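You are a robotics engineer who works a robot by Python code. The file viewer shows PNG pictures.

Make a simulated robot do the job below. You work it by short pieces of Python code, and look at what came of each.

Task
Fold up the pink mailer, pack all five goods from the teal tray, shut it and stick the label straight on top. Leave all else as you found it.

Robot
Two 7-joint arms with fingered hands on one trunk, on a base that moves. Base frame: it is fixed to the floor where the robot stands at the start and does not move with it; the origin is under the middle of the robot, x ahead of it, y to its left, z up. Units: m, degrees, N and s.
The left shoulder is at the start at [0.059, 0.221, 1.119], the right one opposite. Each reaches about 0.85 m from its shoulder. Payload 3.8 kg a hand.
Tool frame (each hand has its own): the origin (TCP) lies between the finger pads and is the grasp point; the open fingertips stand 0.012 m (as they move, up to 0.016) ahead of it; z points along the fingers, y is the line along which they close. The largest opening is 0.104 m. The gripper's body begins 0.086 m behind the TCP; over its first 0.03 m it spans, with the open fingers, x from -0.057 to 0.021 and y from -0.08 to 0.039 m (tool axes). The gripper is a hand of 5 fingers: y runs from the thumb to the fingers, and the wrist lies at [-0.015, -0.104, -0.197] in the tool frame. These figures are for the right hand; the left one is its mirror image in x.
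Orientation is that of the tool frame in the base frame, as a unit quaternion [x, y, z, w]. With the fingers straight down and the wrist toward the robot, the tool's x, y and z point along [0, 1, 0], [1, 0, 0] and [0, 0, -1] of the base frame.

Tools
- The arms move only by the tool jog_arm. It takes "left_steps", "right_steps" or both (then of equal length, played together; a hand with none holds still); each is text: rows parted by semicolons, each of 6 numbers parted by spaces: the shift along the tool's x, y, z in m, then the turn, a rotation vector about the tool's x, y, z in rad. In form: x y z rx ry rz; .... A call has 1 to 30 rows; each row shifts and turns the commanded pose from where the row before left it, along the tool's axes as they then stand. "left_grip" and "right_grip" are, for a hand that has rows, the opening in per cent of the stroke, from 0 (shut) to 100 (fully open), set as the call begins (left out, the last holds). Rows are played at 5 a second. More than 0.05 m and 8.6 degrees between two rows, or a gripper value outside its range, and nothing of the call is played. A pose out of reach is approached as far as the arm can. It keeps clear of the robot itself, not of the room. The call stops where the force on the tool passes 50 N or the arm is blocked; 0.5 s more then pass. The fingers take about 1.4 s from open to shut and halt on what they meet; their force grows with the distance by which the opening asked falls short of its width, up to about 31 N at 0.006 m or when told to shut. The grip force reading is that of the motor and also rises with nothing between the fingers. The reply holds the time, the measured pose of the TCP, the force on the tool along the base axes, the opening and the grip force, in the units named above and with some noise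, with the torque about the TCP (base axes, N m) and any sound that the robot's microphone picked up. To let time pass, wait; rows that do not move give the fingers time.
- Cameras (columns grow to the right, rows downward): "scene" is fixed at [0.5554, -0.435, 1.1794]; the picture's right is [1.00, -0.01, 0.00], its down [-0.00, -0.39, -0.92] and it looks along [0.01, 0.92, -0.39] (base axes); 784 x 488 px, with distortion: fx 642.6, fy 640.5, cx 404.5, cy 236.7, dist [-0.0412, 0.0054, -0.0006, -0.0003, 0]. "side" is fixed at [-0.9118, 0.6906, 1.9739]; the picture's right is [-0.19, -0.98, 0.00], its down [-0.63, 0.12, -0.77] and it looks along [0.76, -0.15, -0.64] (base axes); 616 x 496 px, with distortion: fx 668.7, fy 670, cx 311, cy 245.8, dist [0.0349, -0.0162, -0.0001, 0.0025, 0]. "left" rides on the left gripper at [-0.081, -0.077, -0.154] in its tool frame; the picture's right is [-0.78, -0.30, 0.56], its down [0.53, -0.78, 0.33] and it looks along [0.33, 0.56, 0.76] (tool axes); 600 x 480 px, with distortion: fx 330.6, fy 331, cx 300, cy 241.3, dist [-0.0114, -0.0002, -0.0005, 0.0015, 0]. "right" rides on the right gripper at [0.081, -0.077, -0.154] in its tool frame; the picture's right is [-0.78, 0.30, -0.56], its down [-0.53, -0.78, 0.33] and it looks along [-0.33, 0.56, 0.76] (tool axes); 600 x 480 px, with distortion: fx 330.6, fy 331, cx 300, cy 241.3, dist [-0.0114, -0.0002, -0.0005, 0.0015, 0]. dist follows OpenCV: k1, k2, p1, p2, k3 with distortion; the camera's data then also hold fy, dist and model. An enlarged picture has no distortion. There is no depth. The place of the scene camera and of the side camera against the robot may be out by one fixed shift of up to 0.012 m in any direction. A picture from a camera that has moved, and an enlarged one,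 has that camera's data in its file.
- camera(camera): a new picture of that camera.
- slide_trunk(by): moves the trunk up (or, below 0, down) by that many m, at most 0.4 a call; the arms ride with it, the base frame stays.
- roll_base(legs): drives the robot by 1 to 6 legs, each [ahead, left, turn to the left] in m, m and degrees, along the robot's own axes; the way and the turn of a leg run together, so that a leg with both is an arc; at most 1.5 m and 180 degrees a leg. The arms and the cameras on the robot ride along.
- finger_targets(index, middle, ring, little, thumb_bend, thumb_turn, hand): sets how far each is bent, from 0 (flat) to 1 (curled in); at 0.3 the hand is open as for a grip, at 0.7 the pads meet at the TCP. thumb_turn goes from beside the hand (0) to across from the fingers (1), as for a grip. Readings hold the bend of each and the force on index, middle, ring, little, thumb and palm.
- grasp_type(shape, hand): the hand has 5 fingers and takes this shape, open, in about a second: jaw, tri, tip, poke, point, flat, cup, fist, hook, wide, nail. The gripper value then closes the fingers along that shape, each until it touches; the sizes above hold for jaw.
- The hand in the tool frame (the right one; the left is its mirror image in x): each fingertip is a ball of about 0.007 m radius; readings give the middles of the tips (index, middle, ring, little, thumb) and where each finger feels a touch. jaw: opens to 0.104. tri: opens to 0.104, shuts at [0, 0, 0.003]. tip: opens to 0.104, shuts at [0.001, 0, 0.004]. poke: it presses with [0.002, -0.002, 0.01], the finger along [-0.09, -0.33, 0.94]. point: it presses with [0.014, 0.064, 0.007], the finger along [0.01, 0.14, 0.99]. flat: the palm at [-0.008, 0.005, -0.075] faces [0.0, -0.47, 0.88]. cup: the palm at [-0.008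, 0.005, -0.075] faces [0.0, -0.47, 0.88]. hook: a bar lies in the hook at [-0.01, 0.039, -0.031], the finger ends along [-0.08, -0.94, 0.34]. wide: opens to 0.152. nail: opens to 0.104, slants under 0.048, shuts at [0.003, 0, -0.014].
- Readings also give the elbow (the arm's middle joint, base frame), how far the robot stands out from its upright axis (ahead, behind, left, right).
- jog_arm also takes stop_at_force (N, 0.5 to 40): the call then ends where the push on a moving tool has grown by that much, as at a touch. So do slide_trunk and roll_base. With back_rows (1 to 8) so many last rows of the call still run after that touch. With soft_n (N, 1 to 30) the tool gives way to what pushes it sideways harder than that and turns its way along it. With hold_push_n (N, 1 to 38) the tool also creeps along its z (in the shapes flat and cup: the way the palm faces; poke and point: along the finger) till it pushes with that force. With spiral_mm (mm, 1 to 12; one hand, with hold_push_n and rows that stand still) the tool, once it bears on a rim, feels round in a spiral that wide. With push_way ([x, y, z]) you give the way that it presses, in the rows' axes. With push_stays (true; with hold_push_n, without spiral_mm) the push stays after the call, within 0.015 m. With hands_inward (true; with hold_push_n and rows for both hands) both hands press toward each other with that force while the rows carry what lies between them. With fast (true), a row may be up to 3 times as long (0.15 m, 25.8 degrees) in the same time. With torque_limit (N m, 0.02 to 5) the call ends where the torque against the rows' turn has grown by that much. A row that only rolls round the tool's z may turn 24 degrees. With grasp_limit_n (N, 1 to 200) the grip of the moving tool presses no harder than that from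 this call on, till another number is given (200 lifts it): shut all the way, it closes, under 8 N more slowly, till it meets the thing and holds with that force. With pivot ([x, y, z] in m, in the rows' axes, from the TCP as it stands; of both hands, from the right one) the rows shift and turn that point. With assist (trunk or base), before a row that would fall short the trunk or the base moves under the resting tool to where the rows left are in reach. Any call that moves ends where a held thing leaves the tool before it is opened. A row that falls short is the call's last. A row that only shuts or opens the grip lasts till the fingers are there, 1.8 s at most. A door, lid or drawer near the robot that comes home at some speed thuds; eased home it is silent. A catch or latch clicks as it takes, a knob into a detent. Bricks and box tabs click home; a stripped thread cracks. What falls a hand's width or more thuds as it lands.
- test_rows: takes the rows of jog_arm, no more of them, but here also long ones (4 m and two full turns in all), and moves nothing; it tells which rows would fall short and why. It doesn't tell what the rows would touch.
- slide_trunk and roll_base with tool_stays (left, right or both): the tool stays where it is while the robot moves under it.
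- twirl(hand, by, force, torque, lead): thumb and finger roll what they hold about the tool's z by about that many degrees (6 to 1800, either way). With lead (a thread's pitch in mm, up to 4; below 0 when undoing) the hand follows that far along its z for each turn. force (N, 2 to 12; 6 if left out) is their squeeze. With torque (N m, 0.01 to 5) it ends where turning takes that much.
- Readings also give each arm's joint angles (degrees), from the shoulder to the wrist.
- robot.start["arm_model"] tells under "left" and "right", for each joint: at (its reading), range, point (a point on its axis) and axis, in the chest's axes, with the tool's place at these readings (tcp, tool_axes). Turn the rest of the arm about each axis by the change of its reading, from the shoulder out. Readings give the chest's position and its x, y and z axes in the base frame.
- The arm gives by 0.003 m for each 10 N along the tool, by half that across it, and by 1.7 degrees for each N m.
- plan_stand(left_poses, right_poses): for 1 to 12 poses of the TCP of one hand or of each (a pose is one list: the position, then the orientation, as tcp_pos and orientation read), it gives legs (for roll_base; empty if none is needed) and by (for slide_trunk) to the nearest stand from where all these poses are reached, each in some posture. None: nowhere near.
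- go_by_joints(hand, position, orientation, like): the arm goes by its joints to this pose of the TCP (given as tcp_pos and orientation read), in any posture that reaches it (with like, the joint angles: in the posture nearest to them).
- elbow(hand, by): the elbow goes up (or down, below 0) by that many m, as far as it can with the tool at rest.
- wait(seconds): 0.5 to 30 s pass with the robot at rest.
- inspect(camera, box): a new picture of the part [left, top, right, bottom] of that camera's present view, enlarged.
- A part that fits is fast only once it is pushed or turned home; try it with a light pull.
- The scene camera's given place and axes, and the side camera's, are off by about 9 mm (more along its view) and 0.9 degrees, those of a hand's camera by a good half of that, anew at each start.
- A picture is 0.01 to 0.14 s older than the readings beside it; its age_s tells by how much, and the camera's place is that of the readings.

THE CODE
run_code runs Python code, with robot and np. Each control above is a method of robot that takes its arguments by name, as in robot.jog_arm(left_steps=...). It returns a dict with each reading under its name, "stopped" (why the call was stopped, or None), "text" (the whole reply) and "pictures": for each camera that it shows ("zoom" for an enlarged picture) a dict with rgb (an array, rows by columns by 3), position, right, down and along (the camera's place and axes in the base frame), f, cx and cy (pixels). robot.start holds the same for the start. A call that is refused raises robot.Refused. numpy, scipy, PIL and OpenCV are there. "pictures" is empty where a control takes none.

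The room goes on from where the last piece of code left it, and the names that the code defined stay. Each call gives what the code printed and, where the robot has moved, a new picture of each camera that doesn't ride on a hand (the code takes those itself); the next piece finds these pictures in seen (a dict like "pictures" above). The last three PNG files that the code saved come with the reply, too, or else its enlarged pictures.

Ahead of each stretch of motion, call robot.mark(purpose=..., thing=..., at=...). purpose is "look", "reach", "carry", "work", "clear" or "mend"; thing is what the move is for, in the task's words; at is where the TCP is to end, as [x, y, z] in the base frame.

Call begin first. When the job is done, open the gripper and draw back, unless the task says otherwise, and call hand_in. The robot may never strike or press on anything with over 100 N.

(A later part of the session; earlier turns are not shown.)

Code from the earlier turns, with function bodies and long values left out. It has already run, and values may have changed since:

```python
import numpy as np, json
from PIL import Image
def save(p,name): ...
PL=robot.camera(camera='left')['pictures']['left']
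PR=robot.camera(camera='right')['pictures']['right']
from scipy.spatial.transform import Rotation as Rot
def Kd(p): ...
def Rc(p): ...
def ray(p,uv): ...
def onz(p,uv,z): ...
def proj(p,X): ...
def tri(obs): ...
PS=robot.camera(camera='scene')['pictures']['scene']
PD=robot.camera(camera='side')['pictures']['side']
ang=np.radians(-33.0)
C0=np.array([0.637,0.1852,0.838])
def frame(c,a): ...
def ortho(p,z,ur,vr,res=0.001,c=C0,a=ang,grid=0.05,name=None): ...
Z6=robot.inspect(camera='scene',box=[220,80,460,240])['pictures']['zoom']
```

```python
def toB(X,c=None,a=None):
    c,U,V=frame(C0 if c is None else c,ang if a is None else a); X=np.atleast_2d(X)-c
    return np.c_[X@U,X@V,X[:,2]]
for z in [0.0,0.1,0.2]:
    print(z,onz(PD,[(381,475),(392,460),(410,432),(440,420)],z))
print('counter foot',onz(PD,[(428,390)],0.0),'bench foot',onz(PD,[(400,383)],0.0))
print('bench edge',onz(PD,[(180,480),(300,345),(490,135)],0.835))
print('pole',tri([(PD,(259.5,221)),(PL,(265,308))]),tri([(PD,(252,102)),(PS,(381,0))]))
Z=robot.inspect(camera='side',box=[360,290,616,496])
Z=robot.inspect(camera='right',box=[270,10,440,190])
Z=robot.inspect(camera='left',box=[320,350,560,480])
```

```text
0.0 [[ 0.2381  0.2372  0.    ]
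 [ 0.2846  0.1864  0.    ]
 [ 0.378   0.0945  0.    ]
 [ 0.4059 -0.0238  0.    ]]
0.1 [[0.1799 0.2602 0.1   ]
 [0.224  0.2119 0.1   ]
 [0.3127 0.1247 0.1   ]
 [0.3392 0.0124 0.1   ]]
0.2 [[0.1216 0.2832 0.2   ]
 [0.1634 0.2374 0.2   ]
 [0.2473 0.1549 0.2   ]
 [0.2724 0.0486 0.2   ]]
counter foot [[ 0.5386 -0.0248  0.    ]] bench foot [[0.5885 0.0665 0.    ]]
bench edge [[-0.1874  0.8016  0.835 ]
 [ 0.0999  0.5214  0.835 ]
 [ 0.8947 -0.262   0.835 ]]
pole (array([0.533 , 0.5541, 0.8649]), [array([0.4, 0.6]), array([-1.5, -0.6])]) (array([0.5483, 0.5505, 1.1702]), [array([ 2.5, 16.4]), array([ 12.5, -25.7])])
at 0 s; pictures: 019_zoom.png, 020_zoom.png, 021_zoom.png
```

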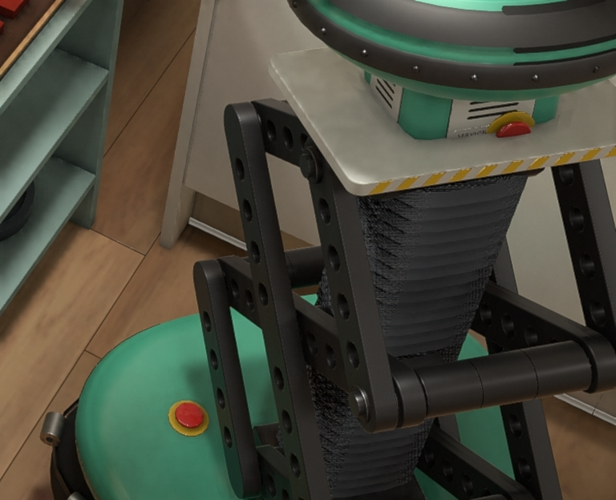

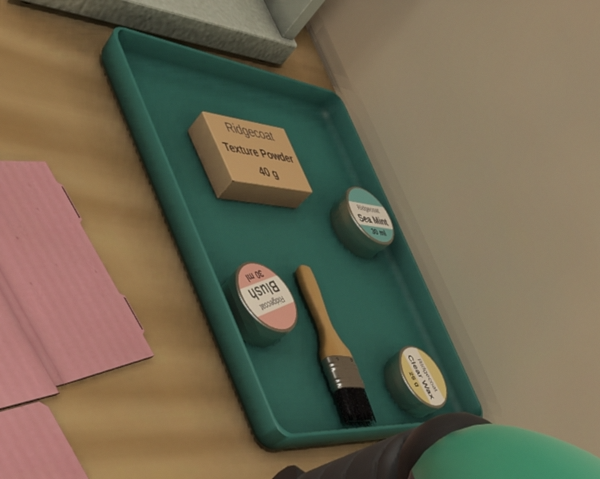

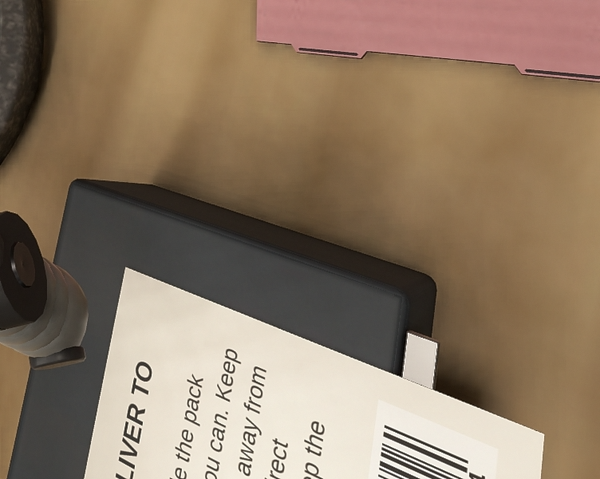

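```python
ZT_r=robot.inspect(camera='right',box=[270,10,440,190])['pictures']['zoom']
ZT_d=robot.inspect(camera='side',box=[360,70,500,180])['pictures']['zoom']
G={}
for nm,a,b in [('mint',(371,217),(313,155)),('blush',(266,297),(317,269)),('carton_a',(203,111),(200,166)),('carton_b',(283,128),(264,181)),('carton_c',(312,192),(217,230)),('carton_d',(231,180),(153,211)),('brush_end',(303,267),(311,235))]:
    X,e=tri([(ZT_r,a),(ZT_d,b)]); G[nm]=X; print(nm,X,toB(X),e)
G['wax']=onz(ZT_r,[(423,377)],G['mint'][2])[0]; print(G['wax'],toB(G['wax']))
def Rdown(yaw,tilt=0,roll=0):
    # tool y points to heading yaw (deg); tilt>0 leans the fingers forward (toward heading)
    R0=np.array([[0,1,0],[1,0,0],[0,0,-1.]]).T
    return Rot.from_euler('z',yaw,degrees=True).as_matrix()@Rot.from_euler('x',roll,degrees=True).as_matrix()@Rot.from_euler('y',-tilt,degrees=True).as_matrix()@R0
def q(R): return [float(x) for x in Rot.from_matrix(R).as_quat()]
for nm in ['mint','blush','wax']:
  for tilt in [0,20]:
    try:
        r=robot.plan_stand(right_poses=[[float(x) for x in G[nm]-[0,0,0.01]]+q(Rdown(-5,tilt))]); print(nm,tilt,r['text'])
    except Exception as e: print(nm,e)
```

```text
mint [ 1.1083 -0.1259  0.8503] [[ 0.5647 -0.0042  0.0123]] [array([ 6.4, -2.1]), array([-3.1,  5.5])]
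blush [ 0.8669 -0.0457  0.8927] [[ 0.3186 -0.0684  0.0547]] [array([ 2.5, -5.4]), array([1.5, 4. ])]
carton_a [0.9034 0.0375 0.945 ] [[0.3039 0.0212 0.107 ]] [array([ 28.6, -33.8]), array([-0.4, 28.8])]
carton_b [0.8602 0.0073 0.9706] [[ 0.2841 -0.0276  0.1326]] [array([ 8.8, -6.1]), array([-1.7,  6.5])]
carton_c [ 1.1846 -0.0876  0.7699] [[ 0.6079  0.0694 -0.0681]] [array([-19.9,   9.6]), array([  8.5, -20.9])]
carton_d [ 1.2297 -0.0417  0.7344] [[ 0.6207  0.1326 -0.1036]] [array([  9.3, -11.5]), array([ 0.7, 14.9])]
brush_end [ 0.9572 -0.0736  0.868 ] [[ 0.4095 -0.0427  0.03  ]] [array([ 3.3, -3.7]), array([0.1, 3.9])]
[ 0.9831 -0.2017  0.8503] [[ 0.501  -0.136   0.0123]]
mint 0 legs: None
by: None
mint 20 legs: None
by: None
blush 0 legs: [[0.075, 0.075, 0.0], [0.0, 0.0, 30.0]]
by: -0.1
blush 20 legs: [[0.075, 0.0, 0.0], [0.0, 0.0, 15.0]]
by: -0.1
wax 0 legs: [[0.075, 0.0, 0.0], [0.0, 0.0, 30.0]]
by: -0.2
wax 20 legs: [[0.075, 0.0, 0.0], [0.0, 0.0, 30.0]]
by: -0.2
at 0 s; pictures: scene, side, 022_zoom.png, 023_zoom.png
```

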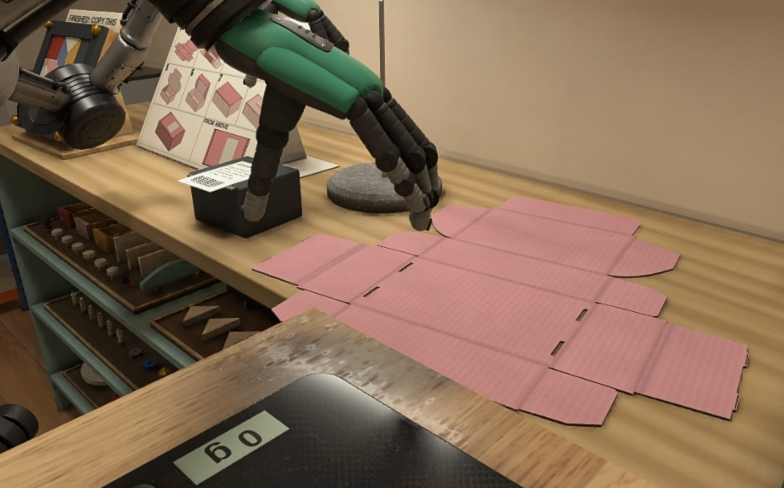

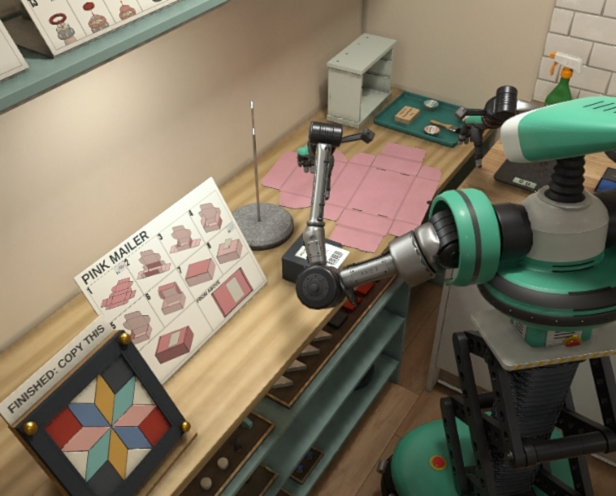

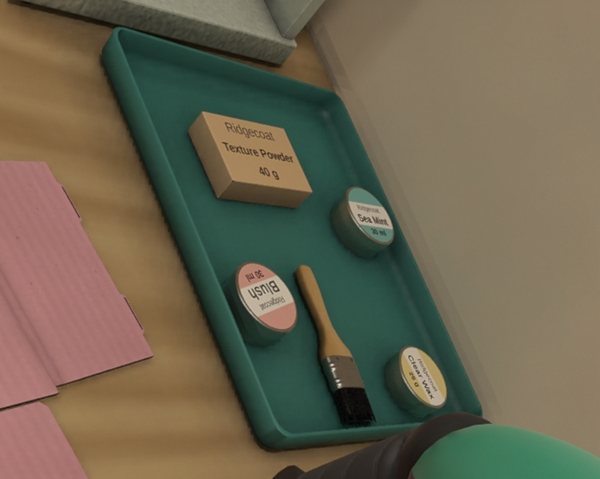

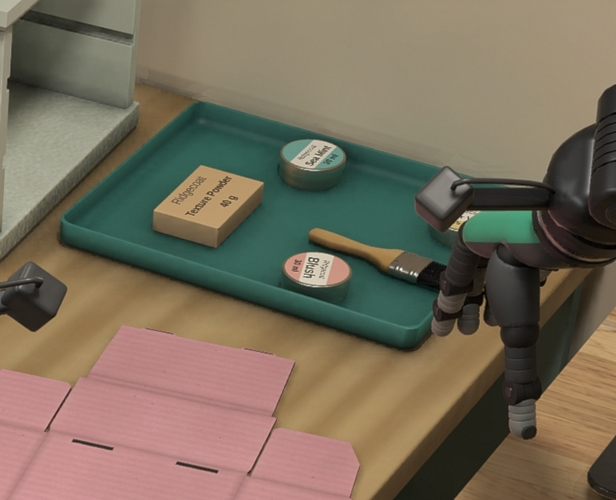

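```python
for nm,a,b in [('mint',(371,217),(313,155)),('blush',(266,297),(317,269))]:
    for z in (0.86,0.865,0.87): print(nm,z,onz(ZT_r,[a],z),onz(ZT_d,[b],z))
m=np.array([1.078,-0.117,0.855])
for yaw in [-20,-5,15]:
  for tilt in [0,15,30,45]:
    try:
        r=robot.plan_stand(right_poses=[[float(x) for x in m]+q(Rdown(yaw,tilt))]); print(yaw,tilt,r['legs'],r['by'])
    except Exception as e: print(nm,e)
```

```text
mint 0.86 [[ 1.0785 -0.115   0.86  ]] [[ 1.0991 -0.1242  0.86  ]]
mint 0.865 [[ 1.0681 -0.112   0.865 ]] [[ 1.0901 -0.1205  0.865 ]]
mint 0.87 [[ 1.0578 -0.109   0.87  ]] [[ 1.0811 -0.1169  0.87  ]]
blush 0.86 [[ 0.9117 -0.0593  0.86  ]] [[ 0.9267 -0.0688  0.86  ]]
blush 0.865 [[ 0.904  -0.0572  0.865 ]] [[ 0.9184 -0.0654  0.865 ]]
blush 0.87 [[ 0.8963 -0.0551  0.87  ]] [[ 0.9102 -0.062   0.87  ]]
-20 0 None None
-20 15 None None
-20 30 [[0.075, 0.0, 0.0], [0.0, 0.0, 30.0]] -0.2
-20 45 [[0.075, 0.0, 0.0], [0.0, 0.0, 30.0]] -0.2
-5 0 None None
-5 15 None None
-5 30 [[0.075, 0.0, 0.0], [0.0, 0.0, 30.0]] -0.2
-5 45 [[0.075, 0.0, 0.0], [0.0, 0.0, 30.0]] -0.2
15 0 None None
15 15 None None
15 30 None None
15 45 [[0.075, 0.0, 0.0], [0.0, 0.0, 30.0]] -0.2
at 0 s; pictures: scene, side
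```

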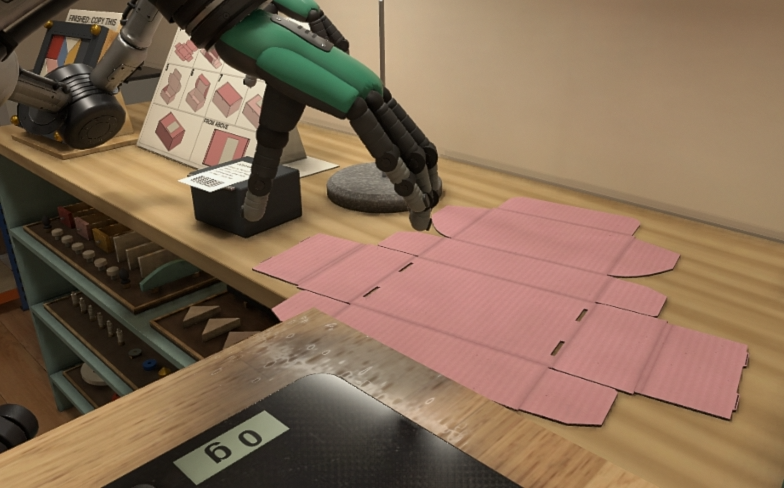

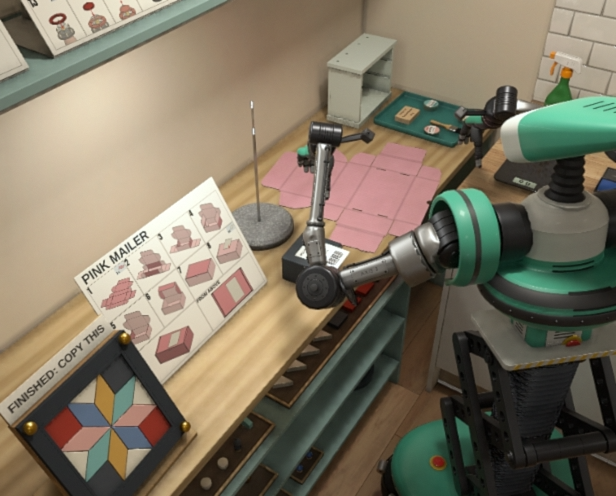

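```python
S=robot.start
def pose(r,h):
    return np.array(r[h+'_tcp_pos']),Rot.from_quat(r[h+'_orientation']).as_matrix()
pR,RR=pose(S,'right')
def ontool(p,uv,x,pp=pR,R=RR):
    o=R.T@(np.array(p['position'])-pp); v=ray(p,uv)@R
    t=(x-o[0])/v[:,0]; return o+v*t[:,None]
tips=np.array(S['right_fingertips'])
print(proj(Z6,pR+tips@RR.T))
for nm,uv,x in [('thumbtip',(133,405),0),('thumbIP',(153,320),0),('thumbMCP',(187,172),0.0),('thumbbase',(228,60),0.0),('Ltip',(640,375),-0.043),('LDIP',(587,328),-0.043),('LPIP',(533,250),-0.043),('LMCP',(445,88),-0.043),('Rtip',(634,433),-0.028),('RPIP',(622,255),-0.028),('RMCP',(497,62),-0.028),('MPIP',(665,228),-0.011),('MMCP',(525,38),-0.011)]:
    print(nm,ontool(Z6,[uv],x))
ZH=robot.inspect(camera='scene',box=[130,0,470,240])['pictures']['zoom']
ZH2=robot.inspect(camera='side',box=[440,75,560,185])['pictures']['zoom']
ZH3=robot.inspect(camera='side',box=[270,105,400,215])['pictures']['zoom']
```

```text
[[655.0511 425.3304]
 [660.2014 460.704 ]
 [664.3374 468.843 ]
 [659.0482 413.381 ]
 [158.0845 434.4261]]
thumbtip [[ 0.     -0.0643 -0.005 ]]
thumbIP [[ 0.     -0.0578 -0.0258]]
thumbMCP [[ 0.     -0.0473 -0.0604]]
thumbbase [[ 0.     -0.0365 -0.0852]]
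Ltip [[-0.043   0.0525 -0.0278]]
LDIP [[-0.043   0.0414 -0.0381]]
LPIP [[-0.043   0.0304 -0.0548]]
LMCP [[-0.043   0.0134 -0.0878]]
Rtip [[-0.028   0.0519 -0.0089]]
RPIP [[-0.028   0.0489 -0.0494]]
RMCP [[-0.028   0.0231 -0.0901]]
MPIP [[-0.011   0.0587 -0.0505]]
MMCP [[-0.011   0.0285 -0.0919]]
at 0 s; pictures: 044_zoom.png, 045_zoom.png, 046_zoom.png
```

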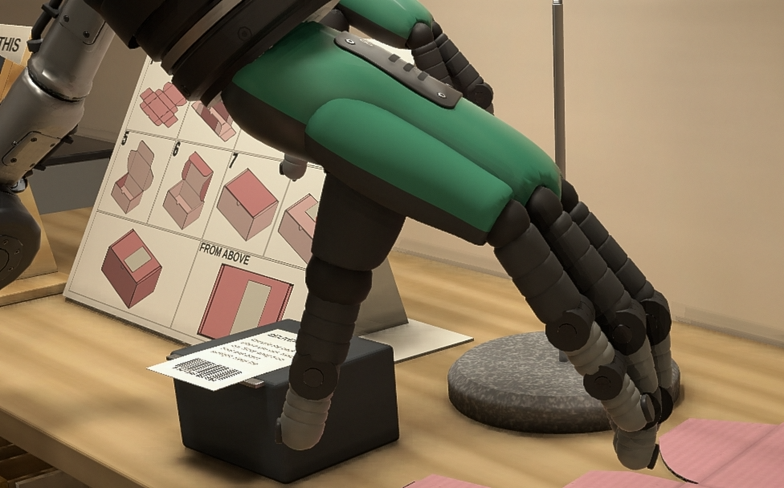

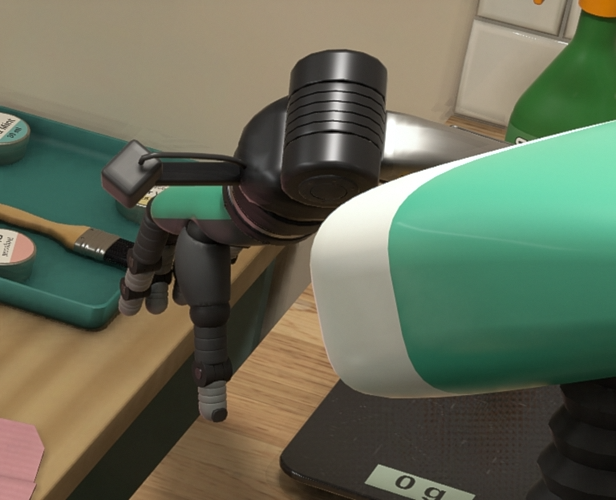

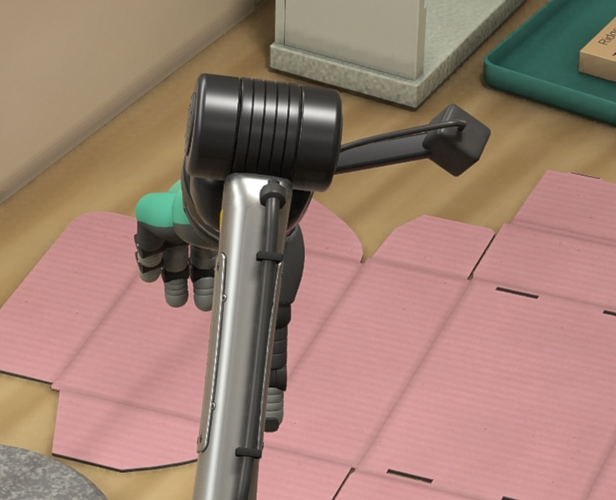

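```python
lib = r'''
import numpy as np, cv2
from scipy.spatial.transform import Rotation as Rot, Slerp
from scipy.optimize import least_squares
AM=robot.start['arm_model']
def rv(a,t):
    x,y,z=a; c,s=np.cos(t),np.sin(t); C=1-c
    return np.array([[c+x*x*C,x*y*C-z*s,x*z*C+y*s],[y*x*C+z*s,c+y*y*C,y*z*C-x*s],[z*x*C-y*s,z*y*C+x*s,c+z*z*C]])
def orth(R):
    u,s,vt=np.linalg.svd(R); return u@vt
ARM={h:dict(at=np.radians(AM[h]['at']),rng=np.radians(AM[h]['range']),pt=np.array(AM[h]['point']),ax=np.array(AM[h]['axis'])/np.linalg.norm(AM[h]['axis'],axis=1)[:,None],tcp=np.array(AM[h]['tcp']),R=orth(np.array(AM[h]['tool_axes']).T)) for h in ('left','right')}
def fk(h,qq,chest):
    A=ARM[h]; R=chest[1].copy(); t=chest[0].copy(); P=[];Ax=[]
    for i in range(7):
        P.append(R@A['pt'][i]+t); Ax.append(R@A['ax'][i])
        Ri=rv(A['ax'][i],qq[i]-A['at'][i]); t=t+R@(A['pt'][i]-Ri@A['pt'][i]); R=R@Ri
    return R@A['tcp']+t,R@A['R'],np.array(P),np.array(Ax)
def chest_of(r): return np.array(r['chest position']),orth(np.array(r['chest axes']).T)
def ik(h,p,R,chest,q0,it=60,pull=0.0):
    A=ARM[h]; qq=np.array(q0,float); lo,hi=A['rng'][:,0]+0.03,A['rng'][:,1]-0.03
    for k in range(it):
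        pp,RR,P,Ax=fk(h,qq,chest)
        e=np.r_[p-pp,0.25*Rot.from_matrix(R@RR.T).as_rotvec()]
        if np.linalg.norm(e)<2e-4: break
        J=np.r_[np.cross(Ax,pp-P).T,0.25*Ax.T]
        W=np.ones(7)
        for _ in range(2):
            Jw=J*W; dq=W*(Jw.T@np.linalg.solve(Jw@Jw.T+1e-4*np.eye(6),e))
            bad=((qq<=lo+1e-6)&(dq<0))|((qq>=hi-1e-6)&(dq>0))
            if not bad.any(): break
            W[bad]=0
        m=np.abs(dq).max()
        if m>0.3: dq*=0.3/m
        qq=np.clip(qq+dq,lo,hi)
    return qq,np.linalg.norm(e),P
def Rz(d): return rv([0,0,1],np.radians(d))
def Rdown(yaw,tilt=0,roll=0):
    R0=np.array([[0,1,0],[1,0,0],[0,0,-1.]]).T
    return Rz(yaw)@rv([1,0,0],np.radians(roll))@rv([0,1,0],np.radians(-tilt))@R0
def pose(r,h): return np.array(r[h+'_tcp_pos']),Rot.from_quat(r[h+'_orientation']).as_matrix()
def q(R): return [float(x) for x in Rot.from_matrix(R).as_quat()]
'''
open('lib1.py','w').write(lib); exec(lib)
ch0=chest_of(S)
for h in ('left','right'):
    pp,RR_,P,Ax=fk(h,np.radians(S[h+'_joint angles']),ch0); print(pp,S[h+'_tcp_pos']); print(P, np.linalg.norm(P[3]-P[1]),np.linalg.norm(P[5]-P[3]),np.linalg.norm(P[6]-P[5]))
    print(RR_.T@(P[5]-pp),RR_.T@(P[6]-pp),RR_.T@Ax[6])
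def B(u,v,w):
    c,U,V=frame(C0,ang); return c+u*U+v*V+np.array([0,0,w])
def chest_at(x,y,hd,dz=0): return Rz(hd)@ch0[0]+[x,y,dz],Rz(hd)@ch0[1]
rng=np.random.default_rng(0)
def reach(h,p,R,ch,n=6):
    best=9
    for i in range(n):
        q0=ARM[h]['at'] if i==0 else rng.uniform(ARM[h]['rng'][:,0],ARM[h]['rng'][:,1])*0.8
        qq,e,P=ik(h,p,R,ch,q0); best=min(best,e)
        if e<1e-3: break
    return best
keys=[('left',B(-0.10,0.31,0.01),Rdown(20,10)),('left',B(-0.27,0,0.01),Rdown(-33,0)),('left',B(0,0,0.01),Rdown(-33,0)),('left',B(-0.05,0.10,0.06),Rdown(-20,10)),
      ('right',B(0.272,0,0.01),Rdown(-20,0)),('right',B(0,0,0.01),Rdown(57,0)),('right',B(0.18,0.09,0.04),Rdown(10,0)),('right',B(-0.09,-0.14,0.0),Rdown(45,30)),('right',B(0.17,0.09,0.15),Rdown(10,20))]
for hd in (0,15,25,35,45):
    print(hd,[round(reach(h,p,R,chest_at(0.085,0.03,hd))*1000) for h,p,R in keys])
```

```text
[0.4292 0.4152 1.0327] [0.4289, 0.4137, 1.0325]
[[0.0601 0.1527 1.1191]
 [0.0601 0.2217 1.1191]
 [0.0678 0.2965 1.0743]
 [0.1085 0.479  0.9865]
 [0.1874 0.4807 1.0617]
 [0.3248 0.4302 1.23  ]
 [0.3578 0.4302 1.186 ]] 0.29349405339441226 0.329326293815532 0.05497062852105662
[ 0.015  -0.1044 -0.1972] [ 0.015  -0.0714 -0.1533] [ 0.     -0.6019 -0.7986]
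[ 0.5172 -0.0091  1.0131] [0.517, -0.0092, 1.013]
[[ 0.0601 -0.1515  1.1192]
 [ 0.0601 -0.2205  1.1192]
 [ 0.138  -0.2602  1.1147]
 [ 0.3332 -0.3281  1.1129]
 [ 0.3785 -0.2342  1.1449]
 [ 0.4131 -0.0239  1.2104]
 [ 0.4461 -0.024   1.1665]] 0.2935556163112821 0.32932792228135366 0.054970628521056754
[-0.015  -0.1044 -0.1973] [-0.015  -0.0713 -0.1533] [-0.      0.6018  0.7986]
0 [0, 6, 0, 0, 43, 0, 66, 0, 0]
15 [0, 0, 0, 0, 0, 0, 0, 0, 0]
25 [0, 0, 0, 0, 0, 0, 0, 20, 0]
35 [7, 0, 0, 0, 0, 0, 0, 45, 0]
45 [53, 0, 0, 0, 0, 0, 0, 62, 0]
at 0 s; pictures: none, as the robot has not moved
```

```python
def tiles(cam,boxes): return [robot.inspect(camera=cam,box=b)['pictures']['zoom'] for b in boxes]
TL=tiles('left',[[240,0,440,160],[400,0,600,160],[240,130,440,290],[400,130,600,290],[400,200,600,360]])
TR=tiles('right',[[0,0,200,160],[130,0,330,160],[0,130,200,290],[130,120,330,280],[0,200,200,360]])
def mosaic(T,z,ur,vr,res,**k):
    out=None
    for p in T:
        im=ortho(p,z,ur,vr,res,grid=0,**k); m=cv2.erode((im.sum(2)>0).astype(np.uint8),np.ones((7,7),np.uint8))>0
        if out is None: out=np.zeros_like(im)
        out[m]=im[m]
    return out
def gridded(im,ur,vr,res,g=0.02):
    ov=im.copy(); im=im.copy()
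    for x0 in np.arange(np.ceil(ur[0]/g)*g,ur[1],g):
        x=int(round((x0-ur[0])/res)); cv2.line(ov,(x,0),(x,im.shape[0]),(0,255,255),1)
        for I in (im,ov): cv2.putText(I,'%d'%round(x0*1000),(x+2,12),0,0.35,(255,255,255),1)
    for y0 in np.arange(np.ceil(vr[0]/g)*g,vr[1],g):
        y=int(round((vr[1]-y0)/res)); cv2.line(ov,(0,y),(im.shape[1],y),(0,255,255),1)
        for I in (im,ov): cv2.putText(I,'%d'%round(y0*1000),(2,y-2),0,0.35,(255,255,255),1)
    return cv2.addWeighted(ov,0.2,im,0.8,0)
ur,vr=(-0.3,0.2),(-0.1,0.37)
Image.fromarray(gridded(mosaic(TL,0.838,ur,vr,0.0004),ur,vr,0.0004)).save('mL.png')
ur,vr=(-0.15,0.3),(-0.16,0.18)
Image.fromarray(gridded(mosaic(TR,0.838,ur,vr,0.0004),ur,vr,0.0004)).save('mR.png')
```

```text
at 0 s; pictures: mL.png, mR.png
```

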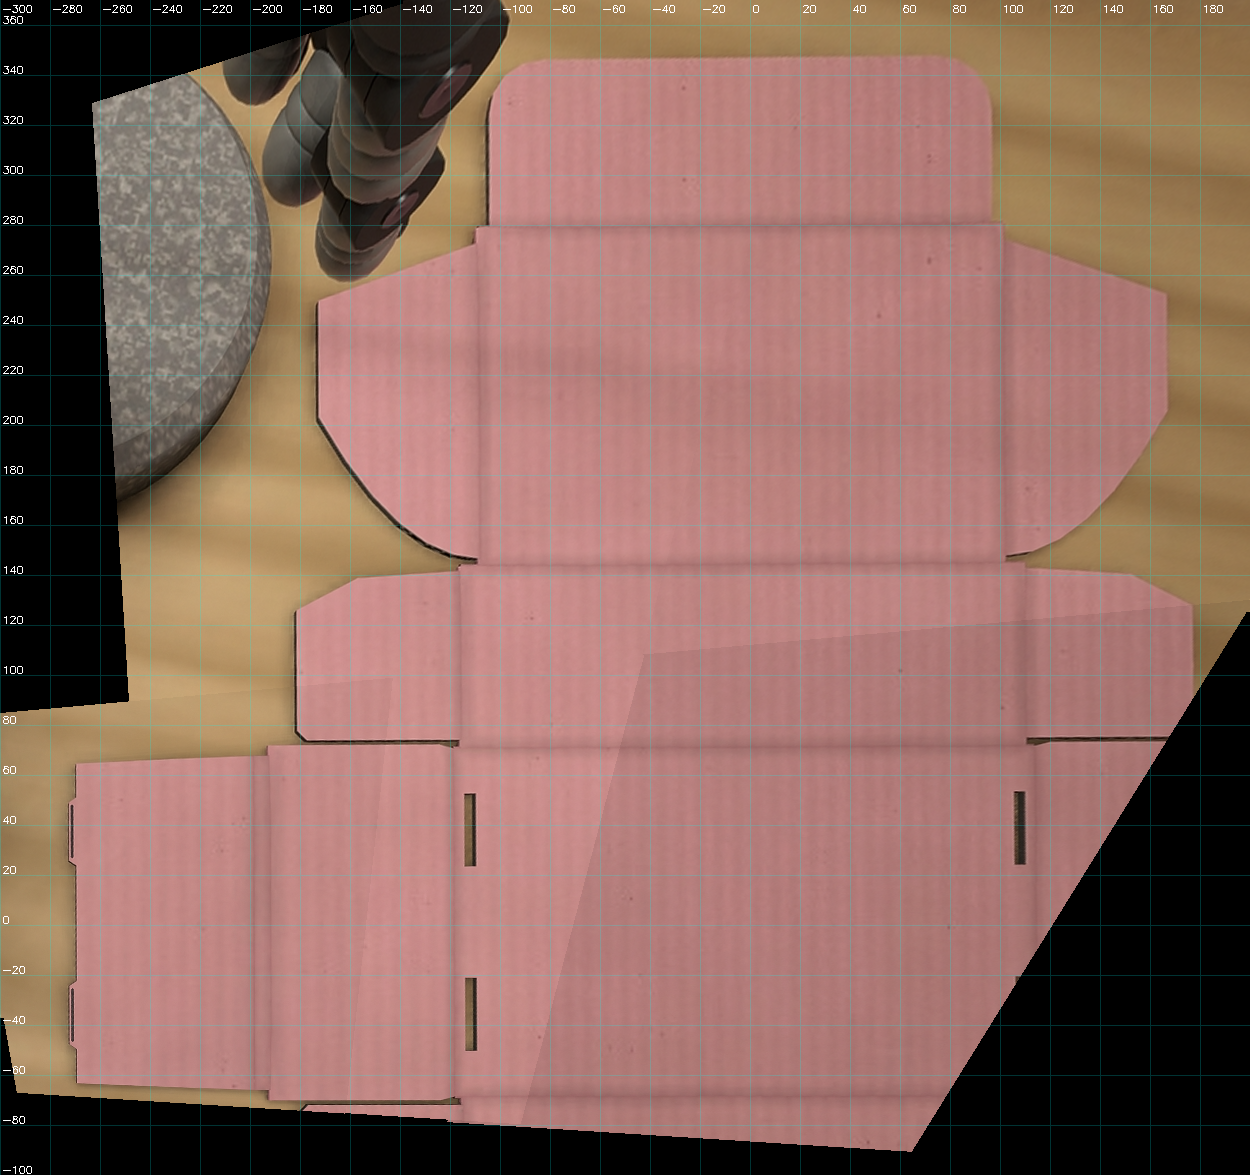

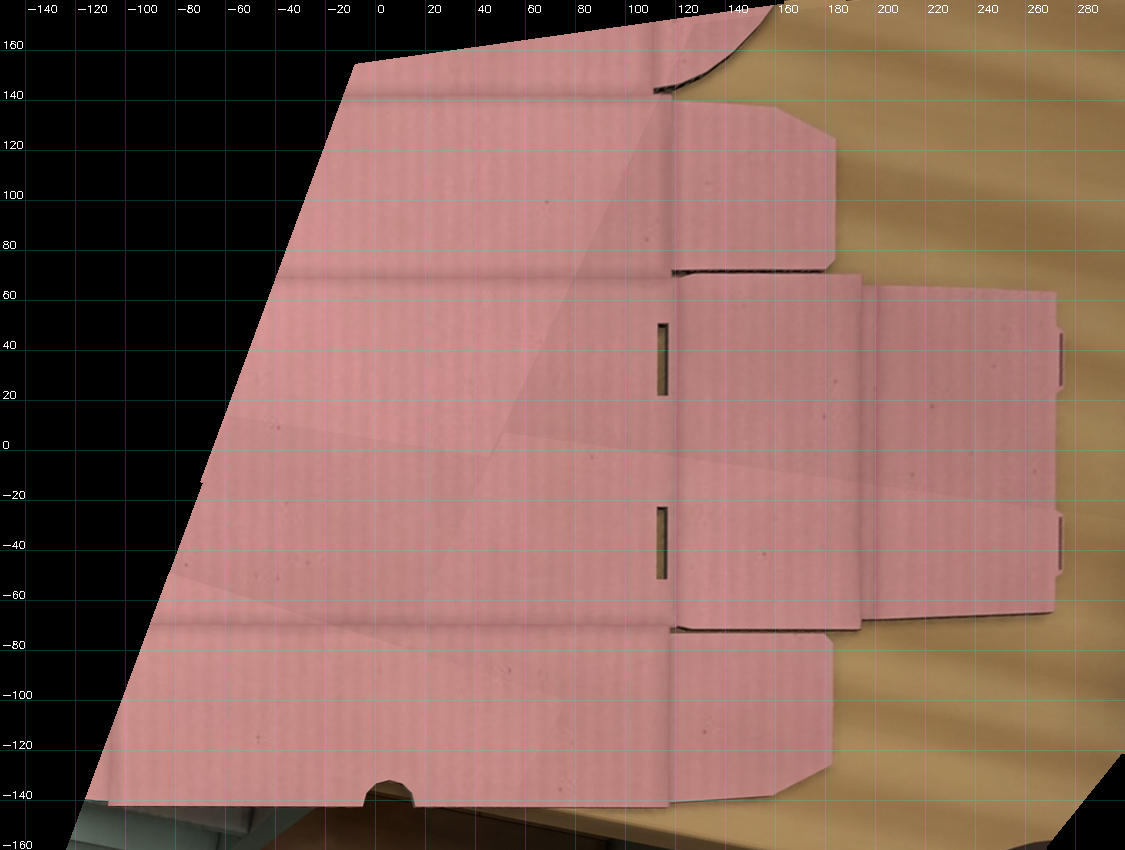

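```python
lib2 = r'''
from PIL import Image
def mir(poly,su=1,sv=1): return np.array(poly,float)*[su,sv]/1000
EAR=[(112.5,72),(175,72),(179,76),(179,125),(155,137.5),(112.5,140)]
WING=[(105,144),(115,145.5),(130,152),(146,167),(160,185),(170,201),(170,249),(105,272)]
# name: parent, hinge point (u,v), hinge axis, polygon
PAN={'floor':(None,None,None,mir([(-116,-69.5),(116,-69.5),(116,69.5),(-116,69.5)])),
 'F':('floor',(0,-.0695),(-1,0,0),mir([(-112.5,-69.5),(112.5,-69.5),(112.5,-142),(-112.5,-142)])),
 'B':('floor',(0,.0695),(1,0,0),mir([(-112.5,69.5),(112.5,69.5),(112.5,142),(-112.5,142)])),
 'lid':('B',(0,.142),(1,0,0),mir([(-105,142),(105,142),(105,278),(-105,278)])),
 'flap':('lid',(0,.278),(1,0,0),mir([(-100.5,278),(100.5,278),(100.5,326),(95,339),(82,345),(-82,345),(-95,339),(-100.5,326)]))}
for s,n in((-1,'L'),(1,'R')):
    ax=(0,-s,0)
    PAN['eF'+n]=('F',(s*.1125,0),ax,mir(EAR,s,-1)); PAN['eB'+n]=('B',(s*.1125,0),ax,mir(EAR,s,1))
    PAN['o'+n]=('floor',(s*.116,0),ax,mir([(116,-71),(190.5,-71),(190.5,71),(116,71)],s))
    PAN['s'+n]=('o'+n,(s*.1905,0),ax,mir([(190.5,-67),(197,-67),(197,67),(190.5,67)],s))
    PAN['i'+n]=('s'+n,(s*.197,0),ax,mir([(197,-67),(267.5,-64),(267.5,64),(197,67)],s))
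    PAN['w'+n]=('lid',(s*.105,0),ax,mir(WING,s))
TH=0.003
class Box:
    def __init__(s,c,yaw,**a): s.c=np.array(c,float); s.yaw=yaw; s.a=dict(a); s.tilt=np.zeros(3)
    def copy(s,**a):
        b=Box(s.c,s.yaw,**{**s.a,**a}); b.tilt=s.tilt.copy(); return b
    @property
    def R(s): return Rz(s.yaw)@Rot.from_rotvec(np.radians(s.tilt)).as_matrix()
    def T(s,n):
        par,hp,ax,_=PAN[n]
        if par is None: return s.R,s.c
        R,t=s.T(par); h=np.array([hp[0],hp[1],-TH/2]); Ri=rv(ax,np.radians(s.a.get(n,0)))
        return R@Ri,t+R@(h-Ri@h)
    def pt(s,n,u,v,w=0.):
        R,t=s.T(n); return R@np.array([u,v,w])+t
    def P(s,u,v,w): return s.c+Rz(s.yaw)@np.array([u,v,w])
    def inv(s,X): return (np.atleast_2d(X)-s.c)@Rz(s.yaw)
    def Rh(s,yaw,tilt=0,roll=0): return Rdown(s.yaw+yaw,tilt,roll)
    def outline(s,n,w=0.):
        R,t=s.T(n); p=PAN[n][3]; return np.c_[p,np.full(len(p),w)]@R.T+t
    def dist(s,n,X):
        R,t=s.T(n); L=(X-t)@R; p=PAN[n][3]; a=p; b=np.roll(p,-1,0); d=b-a
        tt=np.clip(((L[:,None,:2]-a)*d).sum(2)/(d*d).sum(1),0,1)
        e=np.linalg.norm(L[:,None,:2]-a-tt[...,None]*d,axis=2).min(1)
        cr=d[:,0]*(L[:,None,1]-a[:,1])-d[:,1]*(L[:,None,0]-a[:,0])
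        ins=(cr>=0).all(1)|(cr<=0).all(1); e[ins]=0
        return np.hypot(e,np.maximum(np.abs(L[:,2]+TH/2)-TH/2,0))
def draw(p,box,im=None,col=(0,255,255),scale=1,names=None):
    if im is None: im=cv2.resize(np.ascontiguousarray(p['rgb']),None,fx=scale,fy=scale,interpolation=cv2.INTER_CUBIC)
    for n in names or PAN:
        o=box.outline(n); o=np.concatenate([np.linspace(a,b,6) for a,b in zip(o,np.roll(o,-1,0))])
        Xc=(o-p['position'])@Rc(p).T
        if Xc[:,2].min()<0.03 or (np.hypot(Xc[:,0],Xc[:,1])/Xc[:,2]).max()>3: continue
        uv=(proj(p,o)+0.5)*scale-0.5
        cv2.polylines(im,[np.round(uv*16).astype(np.int32)],True,col,1,cv2.LINE_AA,4)
    return im
# hand model (right hand; left mirrored in x)
MCP=np.array([[0.012,0.028,-0.078],[-0.010,0.031,-0.080],[-0.029,0.027,-0.079],[-0.046,0.018,-0.078]])
FL=np.array([0.090,0.095,0.090,0.074])
def seg(a,b,r0,r1,n): 
    t=np.linspace(0,1,n)[:,None]; return np.c_[np.array(a)*(1-t)+np.array(b)*t,r0*(1-t)+r1*t]
def hand_spheres(h,tips):
    tips=np.array(tips,float)*([1,1,1] if h=='right' else [-1,1,1]); S=[];N=[]
    def add(n,s): S.append(s); N.extend([n]*len(s))
    for i,n in enumerate(['index','middle','ring','little']):
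        m,t=MCP[i],tips[i]; d=t-m; L=np.linalg.norm(d); nrm=np.array([0,d[2],-d[1]]); nrm/=np.linalg.norm(nrm)
        hgt=np.sqrt(max((FL[i]/2)**2-(L/2)**2,0))*0.85; pip=(m+t)/2+nrm*hgt; dip=(pip+t)/2+nrm*hgt*0.18
        add(n,seg(m,pip,0.0105,0.0095,6)); add(n,seg(pip,dip,0.009,0.008,4)); add(n,seg(dip,t,0.008,0.007,5))
        add('palm',seg(m-[0,0.008,0.006],[m[0]*0.6-0.006,-0.048,-0.122],0.015,0.024,6))
    t=tips[4]; tb=np.array([0.004,-0.030,-0.085]); d=t-tb; L=np.linalg.norm(d)
    nrm=np.array([0,-d[2],d[1]]); nrm/=np.linalg.norm(nrm); mid=(tb+t)/2+nrm*np.sqrt(max(0.0465**2-(L/2)**2,0))*0.6
    add('thumb',seg(tb,mid,0.018,0.011,5)); add('thumb',seg(mid,t,0.010,0.007,7))
    add('wrist',seg([-0.015,-0.066,-0.146],[-0.015,-0.104,-0.197],0.036,0.042,4))
    add('cam',seg([0.02,-0.08,-0.165],[0.084,-0.081,-0.160],0.010,0.010,5)); add('cam',np.array([[0.084,-0.081,-0.160,0.021]]))
    S=np.concatenate(S)
    if h=='left': S[:,0]*=-1
    return S,np.array(N)
def place(SN,p,R): return np.c_[SN[0][:,:3]@R.T+p,SN[0][:,3]],SN[1]
def arm_spheres(P):
    a=seg(P[1],P[3],0.06,0.048,7); b=seg(P[3],P[4],0.048,0.035,3); c=seg(P[4],P[5],0.03,0.03,8)
    return np.concatenate([a,b,c]),np.array(['upper']*7+['elbow']*3+['fore']*8)
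BENCH=-42.5
def sdbox(X,c,yaw,lo,hi):
    L=(X-c)@Rz(yaw); d=np.maximum(np.array(lo)-L,L-np.array(hi))
    return np.linalg.norm(np.maximum(d,0),axis=1)+np.minimum(d.max(1),0)
def sdcyl(X,c,r,z0,z1):
    d=np.c_[np.linalg.norm(X[:,:2]-c,axis=1)-r,np.maximum(z0-X[:,2],X[:,2]-z1)]
    return np.linalg.norm(np.maximum(d,0),axis=1)+np.minimum(d.max(1),0)
ZT=0.835
def B(u,v,w):
    return C0+Rz(-33)@np.array([u,v,w])
E0=B(0,-0.133,0)*[1,1,0]
ENV={'bench':lambda X:sdbox(X,E0,BENCH,[-1.5,0,0],[0.65,0.55,ZT]),
 'counter':lambda X:sdbox(X,np.array([0.483,0.034,0]),BENCH,[0,-1.5,0],[0.65,0,0.922]),
 'scale':lambda X:sdbox(X,np.array([0.483,0.034,0]),BENCH,[0.03,-0.32,0],[0.30,-0.04,0.942]),
 'wall':lambda X:sdbox(X,E0,BENCH,[-1.5,0.53,0],[1,1,2]),
 'wall2':lambda X:sdbox(X,E0,BENCH,[0.60,-1.5,0],[1,1,2]),
 'pole':lambda X:sdcyl(X,np.array([0.533,0.554]),0.006,0.8,1.22),
 'polebase':lambda X:sdcyl(X,np.array([0.533,0.554]),0.09,0.8,0.863),
 'disp':lambda X:sdbox(X,B(-0.352,0.0,0)*[1,1,0],-37,[-0.11,-0.04,0],[0.005,0.125,0.905]),
 'shelf':lambda X:sdbox(X,B(0.315,0.175,0)*[1,1,0],BENCH,[-0.005,-0.005,0],[0.3,0.15,1.06]),
 'tray':lambda X:sdbox(X,B(0.31,-0.135,0)*[1,1,0],BENCH,[0,0,0],[0.245,0.30,0.855])}
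def clear(SN,box=None,other=None,thr=0.012,skip=()):
    S,N=SN; out={}
    def put(k,d):
        for part in set(N[d<thr]):
            if (part,k) in skip or k in skip: continue
            out[(str(part),k)]=float(d[N==part].min())
    for k,f in ENV.items(): put(k,f(S[:,:3])-S[:,3])
    if box is not None:
        for n in PAN: put(n,box.dist(n,S[:,:3])-S[:,3])
    if other is not None:
        D=np.linalg.norm(S[:,None,:3]-other[0][None,:,:3],axis=2)-S[:,3:4]-other[0][:,3]
        for o in set(other[1]): put('other_'+str(o),D[:,other[1]==o].min(1)-0.01)
    return out
def fmt(o): return ' '.join('%s/%s:%d'%(a,b,round(v*1000)) for (a,b),v in sorted(o.items(),key=lambda x:x[1]))
def cat(*A): return np.concatenate([a[0] for a in A]),np.concatenate([a[1] for a in A])
def drawS(p,SN,im,scale=1,col=(255,255,0)):
    S=SN[0]; Xc=(S[:,:3]-p['position'])@Rc(p).T; ok=(Xc[:,2]>0.03)&(np.hypot(Xc[:,0],Xc[:,1])<2*Xc[:,2])
    if not ok.any(): return im
    for uv,z,r in zip(proj(p,S[ok,:3]),Xc[ok,2],S[ok,3]): cv2.circle(im,tuple(int(x) for x in np.round((uv+0.5)*scale)),int(p['f']*r/z*scale),col,1,cv2.LINE_AA)
    return im
'''
open('lib2.py','w').write(lib2); exec(lib2)
box=Box(B(0.0015,0.0004,0),-32.9)
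HR=place(hand_spheres('right',S['right_fingertips']),*pose(S,'right')); HL=place(hand_spheres('left',S['left_fingertips']),*pose(S,'left'))
AL=arm_spheres(fk('left',np.radians(S['left_joint angles']),ch0)[2]); AR=arm_spheres(fk('right',np.radians(S['right_joint angles']),ch0)[2])
im=draw(PS,box,scale=2); drawS(PS,cat(HR,HL,AL),im,2); Image.fromarray(im).save('a.png')
im=draw(PD,box,scale=2); drawS(PD,cat(HR,HL,AL,AR),im,2); Image.fromarray(im).save('b.png')
im=draw(PL,box,scale=2); drawS(PL,HL,im,2); Image.fromarray(im).save('c.png')
```

```text
at 0 s; pictures: a.png, b.png, c.png
```

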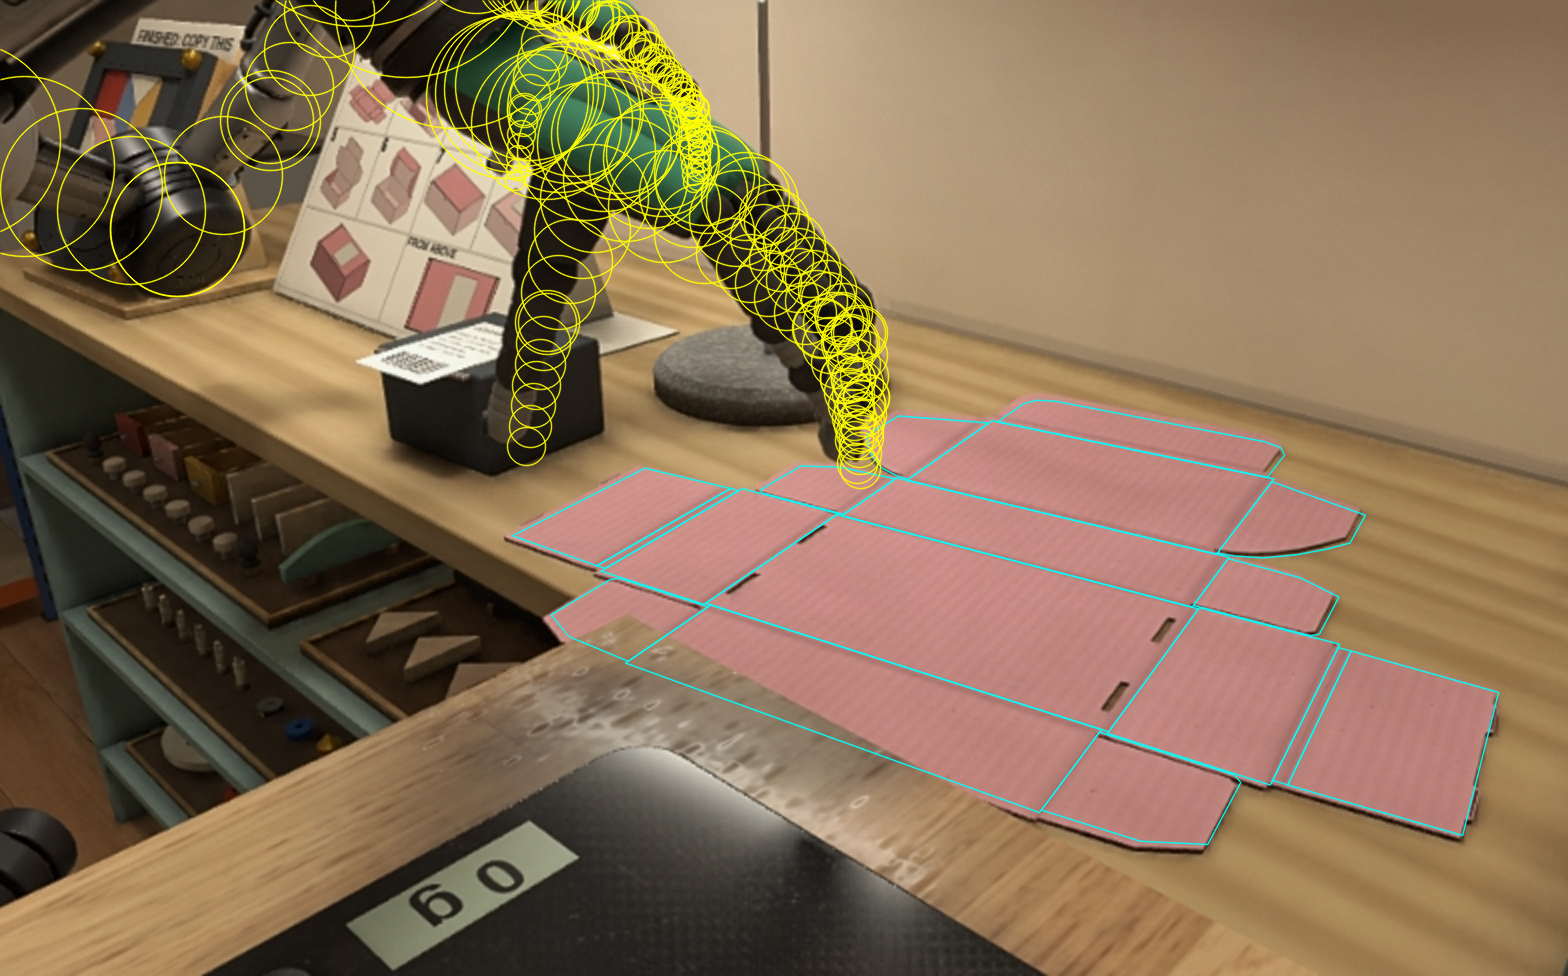

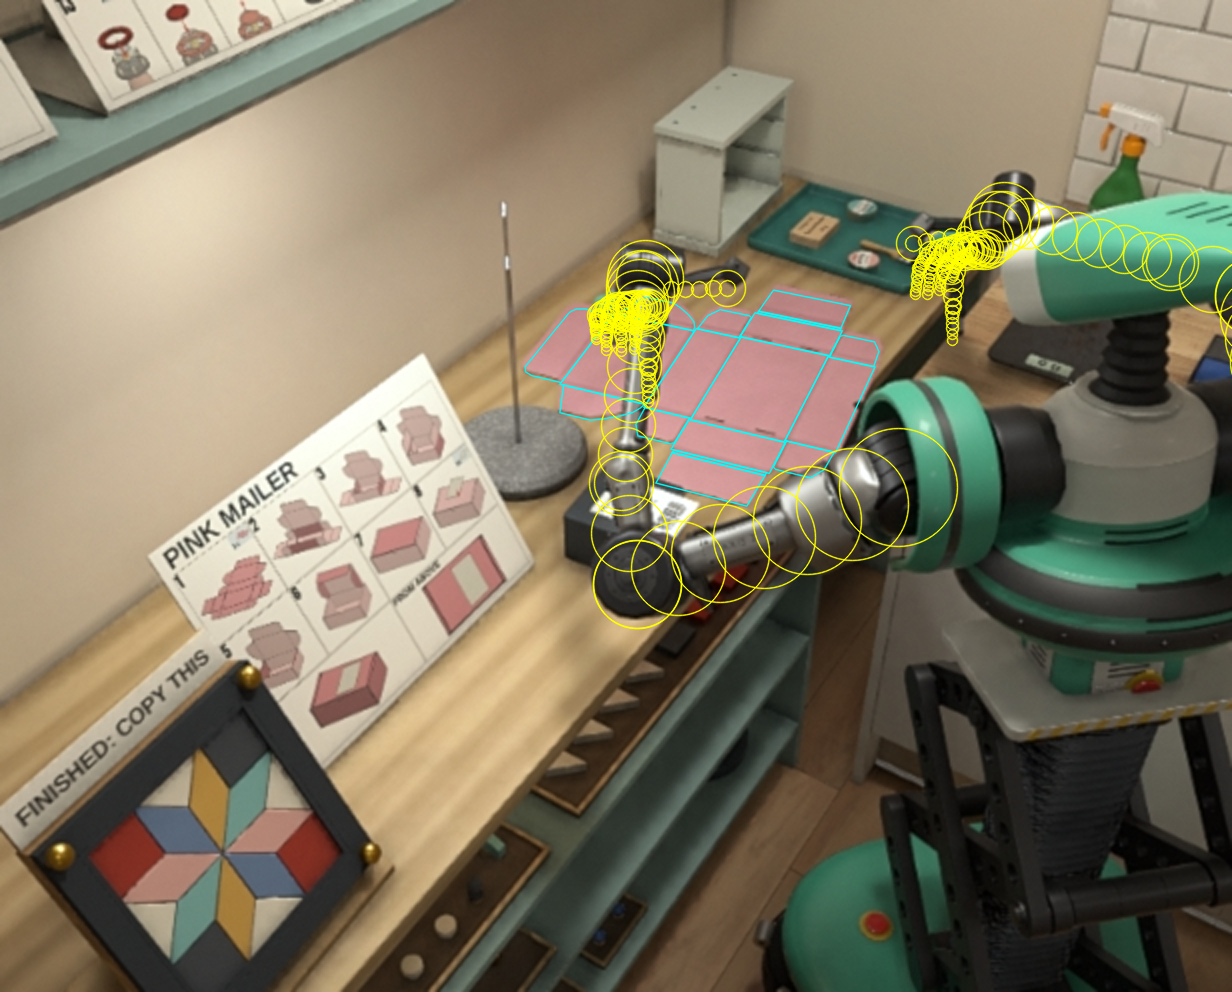

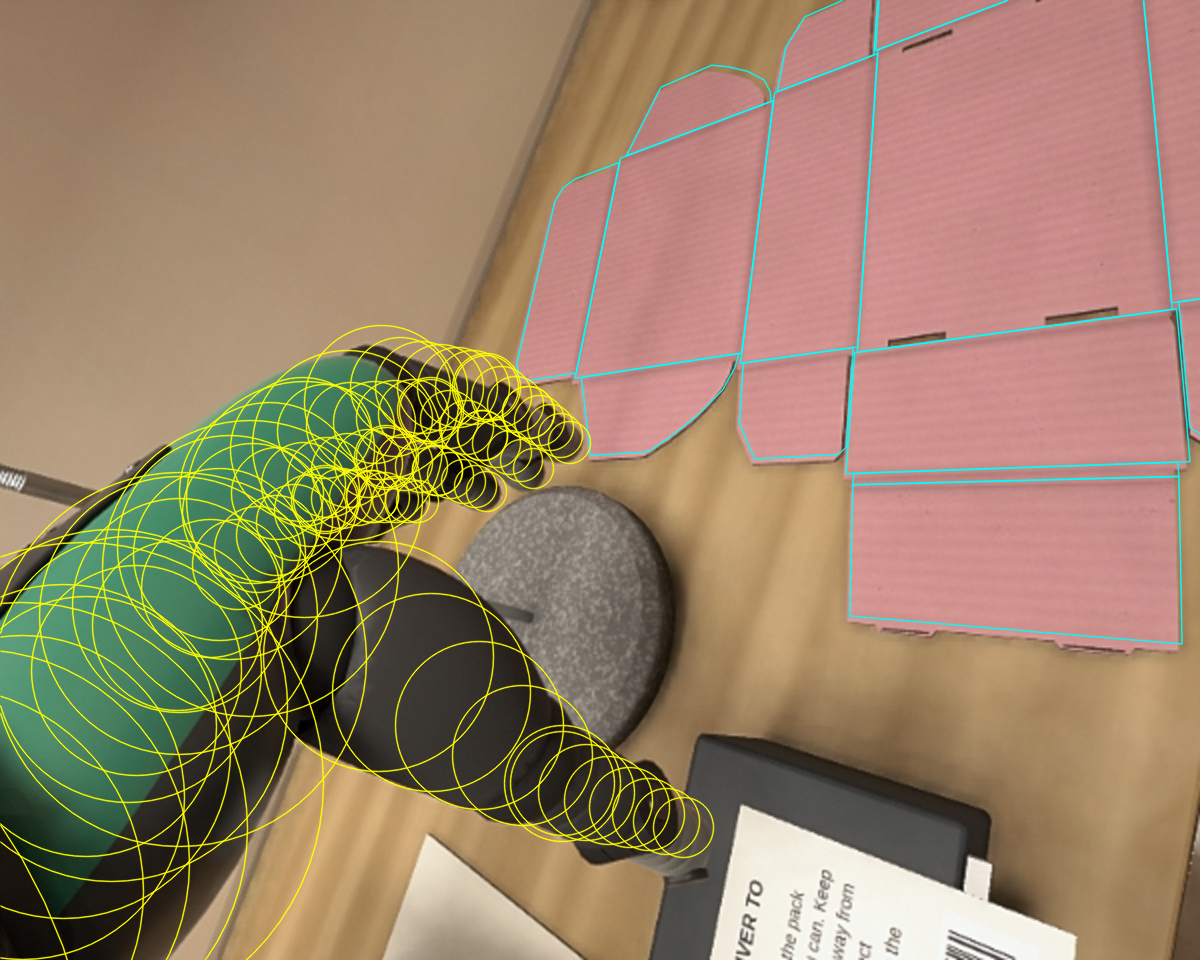

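```python
ZLa=robot.inspect(camera='left',box=[215,190,305,262])['pictures']['zoom']
ZLb=robot.inspect(camera='left',box=[290,380,380,452])['pictures']['zoom']
ZRa=robot.inspect(camera='right',box=[295,190,385,262])['pictures']['zoom']
ZRb=robot.inspect(camera='right',box=[220,370,310,442])['pictures']['zoom']
def tipS(r,h):
    p,R=pose(r,h); t=np.array(r[h+'_fingertips']); return np.c_[t@R.T+p,np.full(5,0.007)],None
ims=[drawS(z,tipS(S,h),np.ascontiguousarray(z['rgb']).copy()) for z,h in((ZLa,'left'),(ZLb,'left'),(ZRa,'right'),(ZRb,'right'))]
ims=[cv2.convertScaleAbs(i,alpha=1.5)[:478,:600] for i in ims]
Image.fromarray(np.vstack([np.hstack(ims[:2]),np.hstack(ims[2:])])).save('a.png')
for z,h in((ZLa,'left'),(ZLb,'left'),(ZRa,'right'),(ZRb,'right')): print(proj(z,tipS(S,h)[0][:,:3]).round(0).tolist(),z['rgb'].shape,z['f'])
```

```text
[[461.0, 203.0], [339.0, 288.0], [184.0, 364.0], [-46.0, 400.0], [838.0, 1486.0]] (479, 600, 3) 2197.0
[[-35.0, -1050.0], [-155.0, -966.0], [-308.0, -890.0], [-536.0, -855.0], [338.0, 219.0]] (479, 600, 3) 2174.6
[[130.0, 201.0], [256.0, 301.0], [396.0, 366.0], [635.0, 403.0], [-235.0, 1465.0]] (479, 600, 3) 2202.0
[[627.0, -984.0], [752.0, -885.0], [889.0, -821.0], [1124.0, -785.0], [268.0, 262.0]] (479, 600, 3) 2169.7
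at 0 s; pictures: a.png
```

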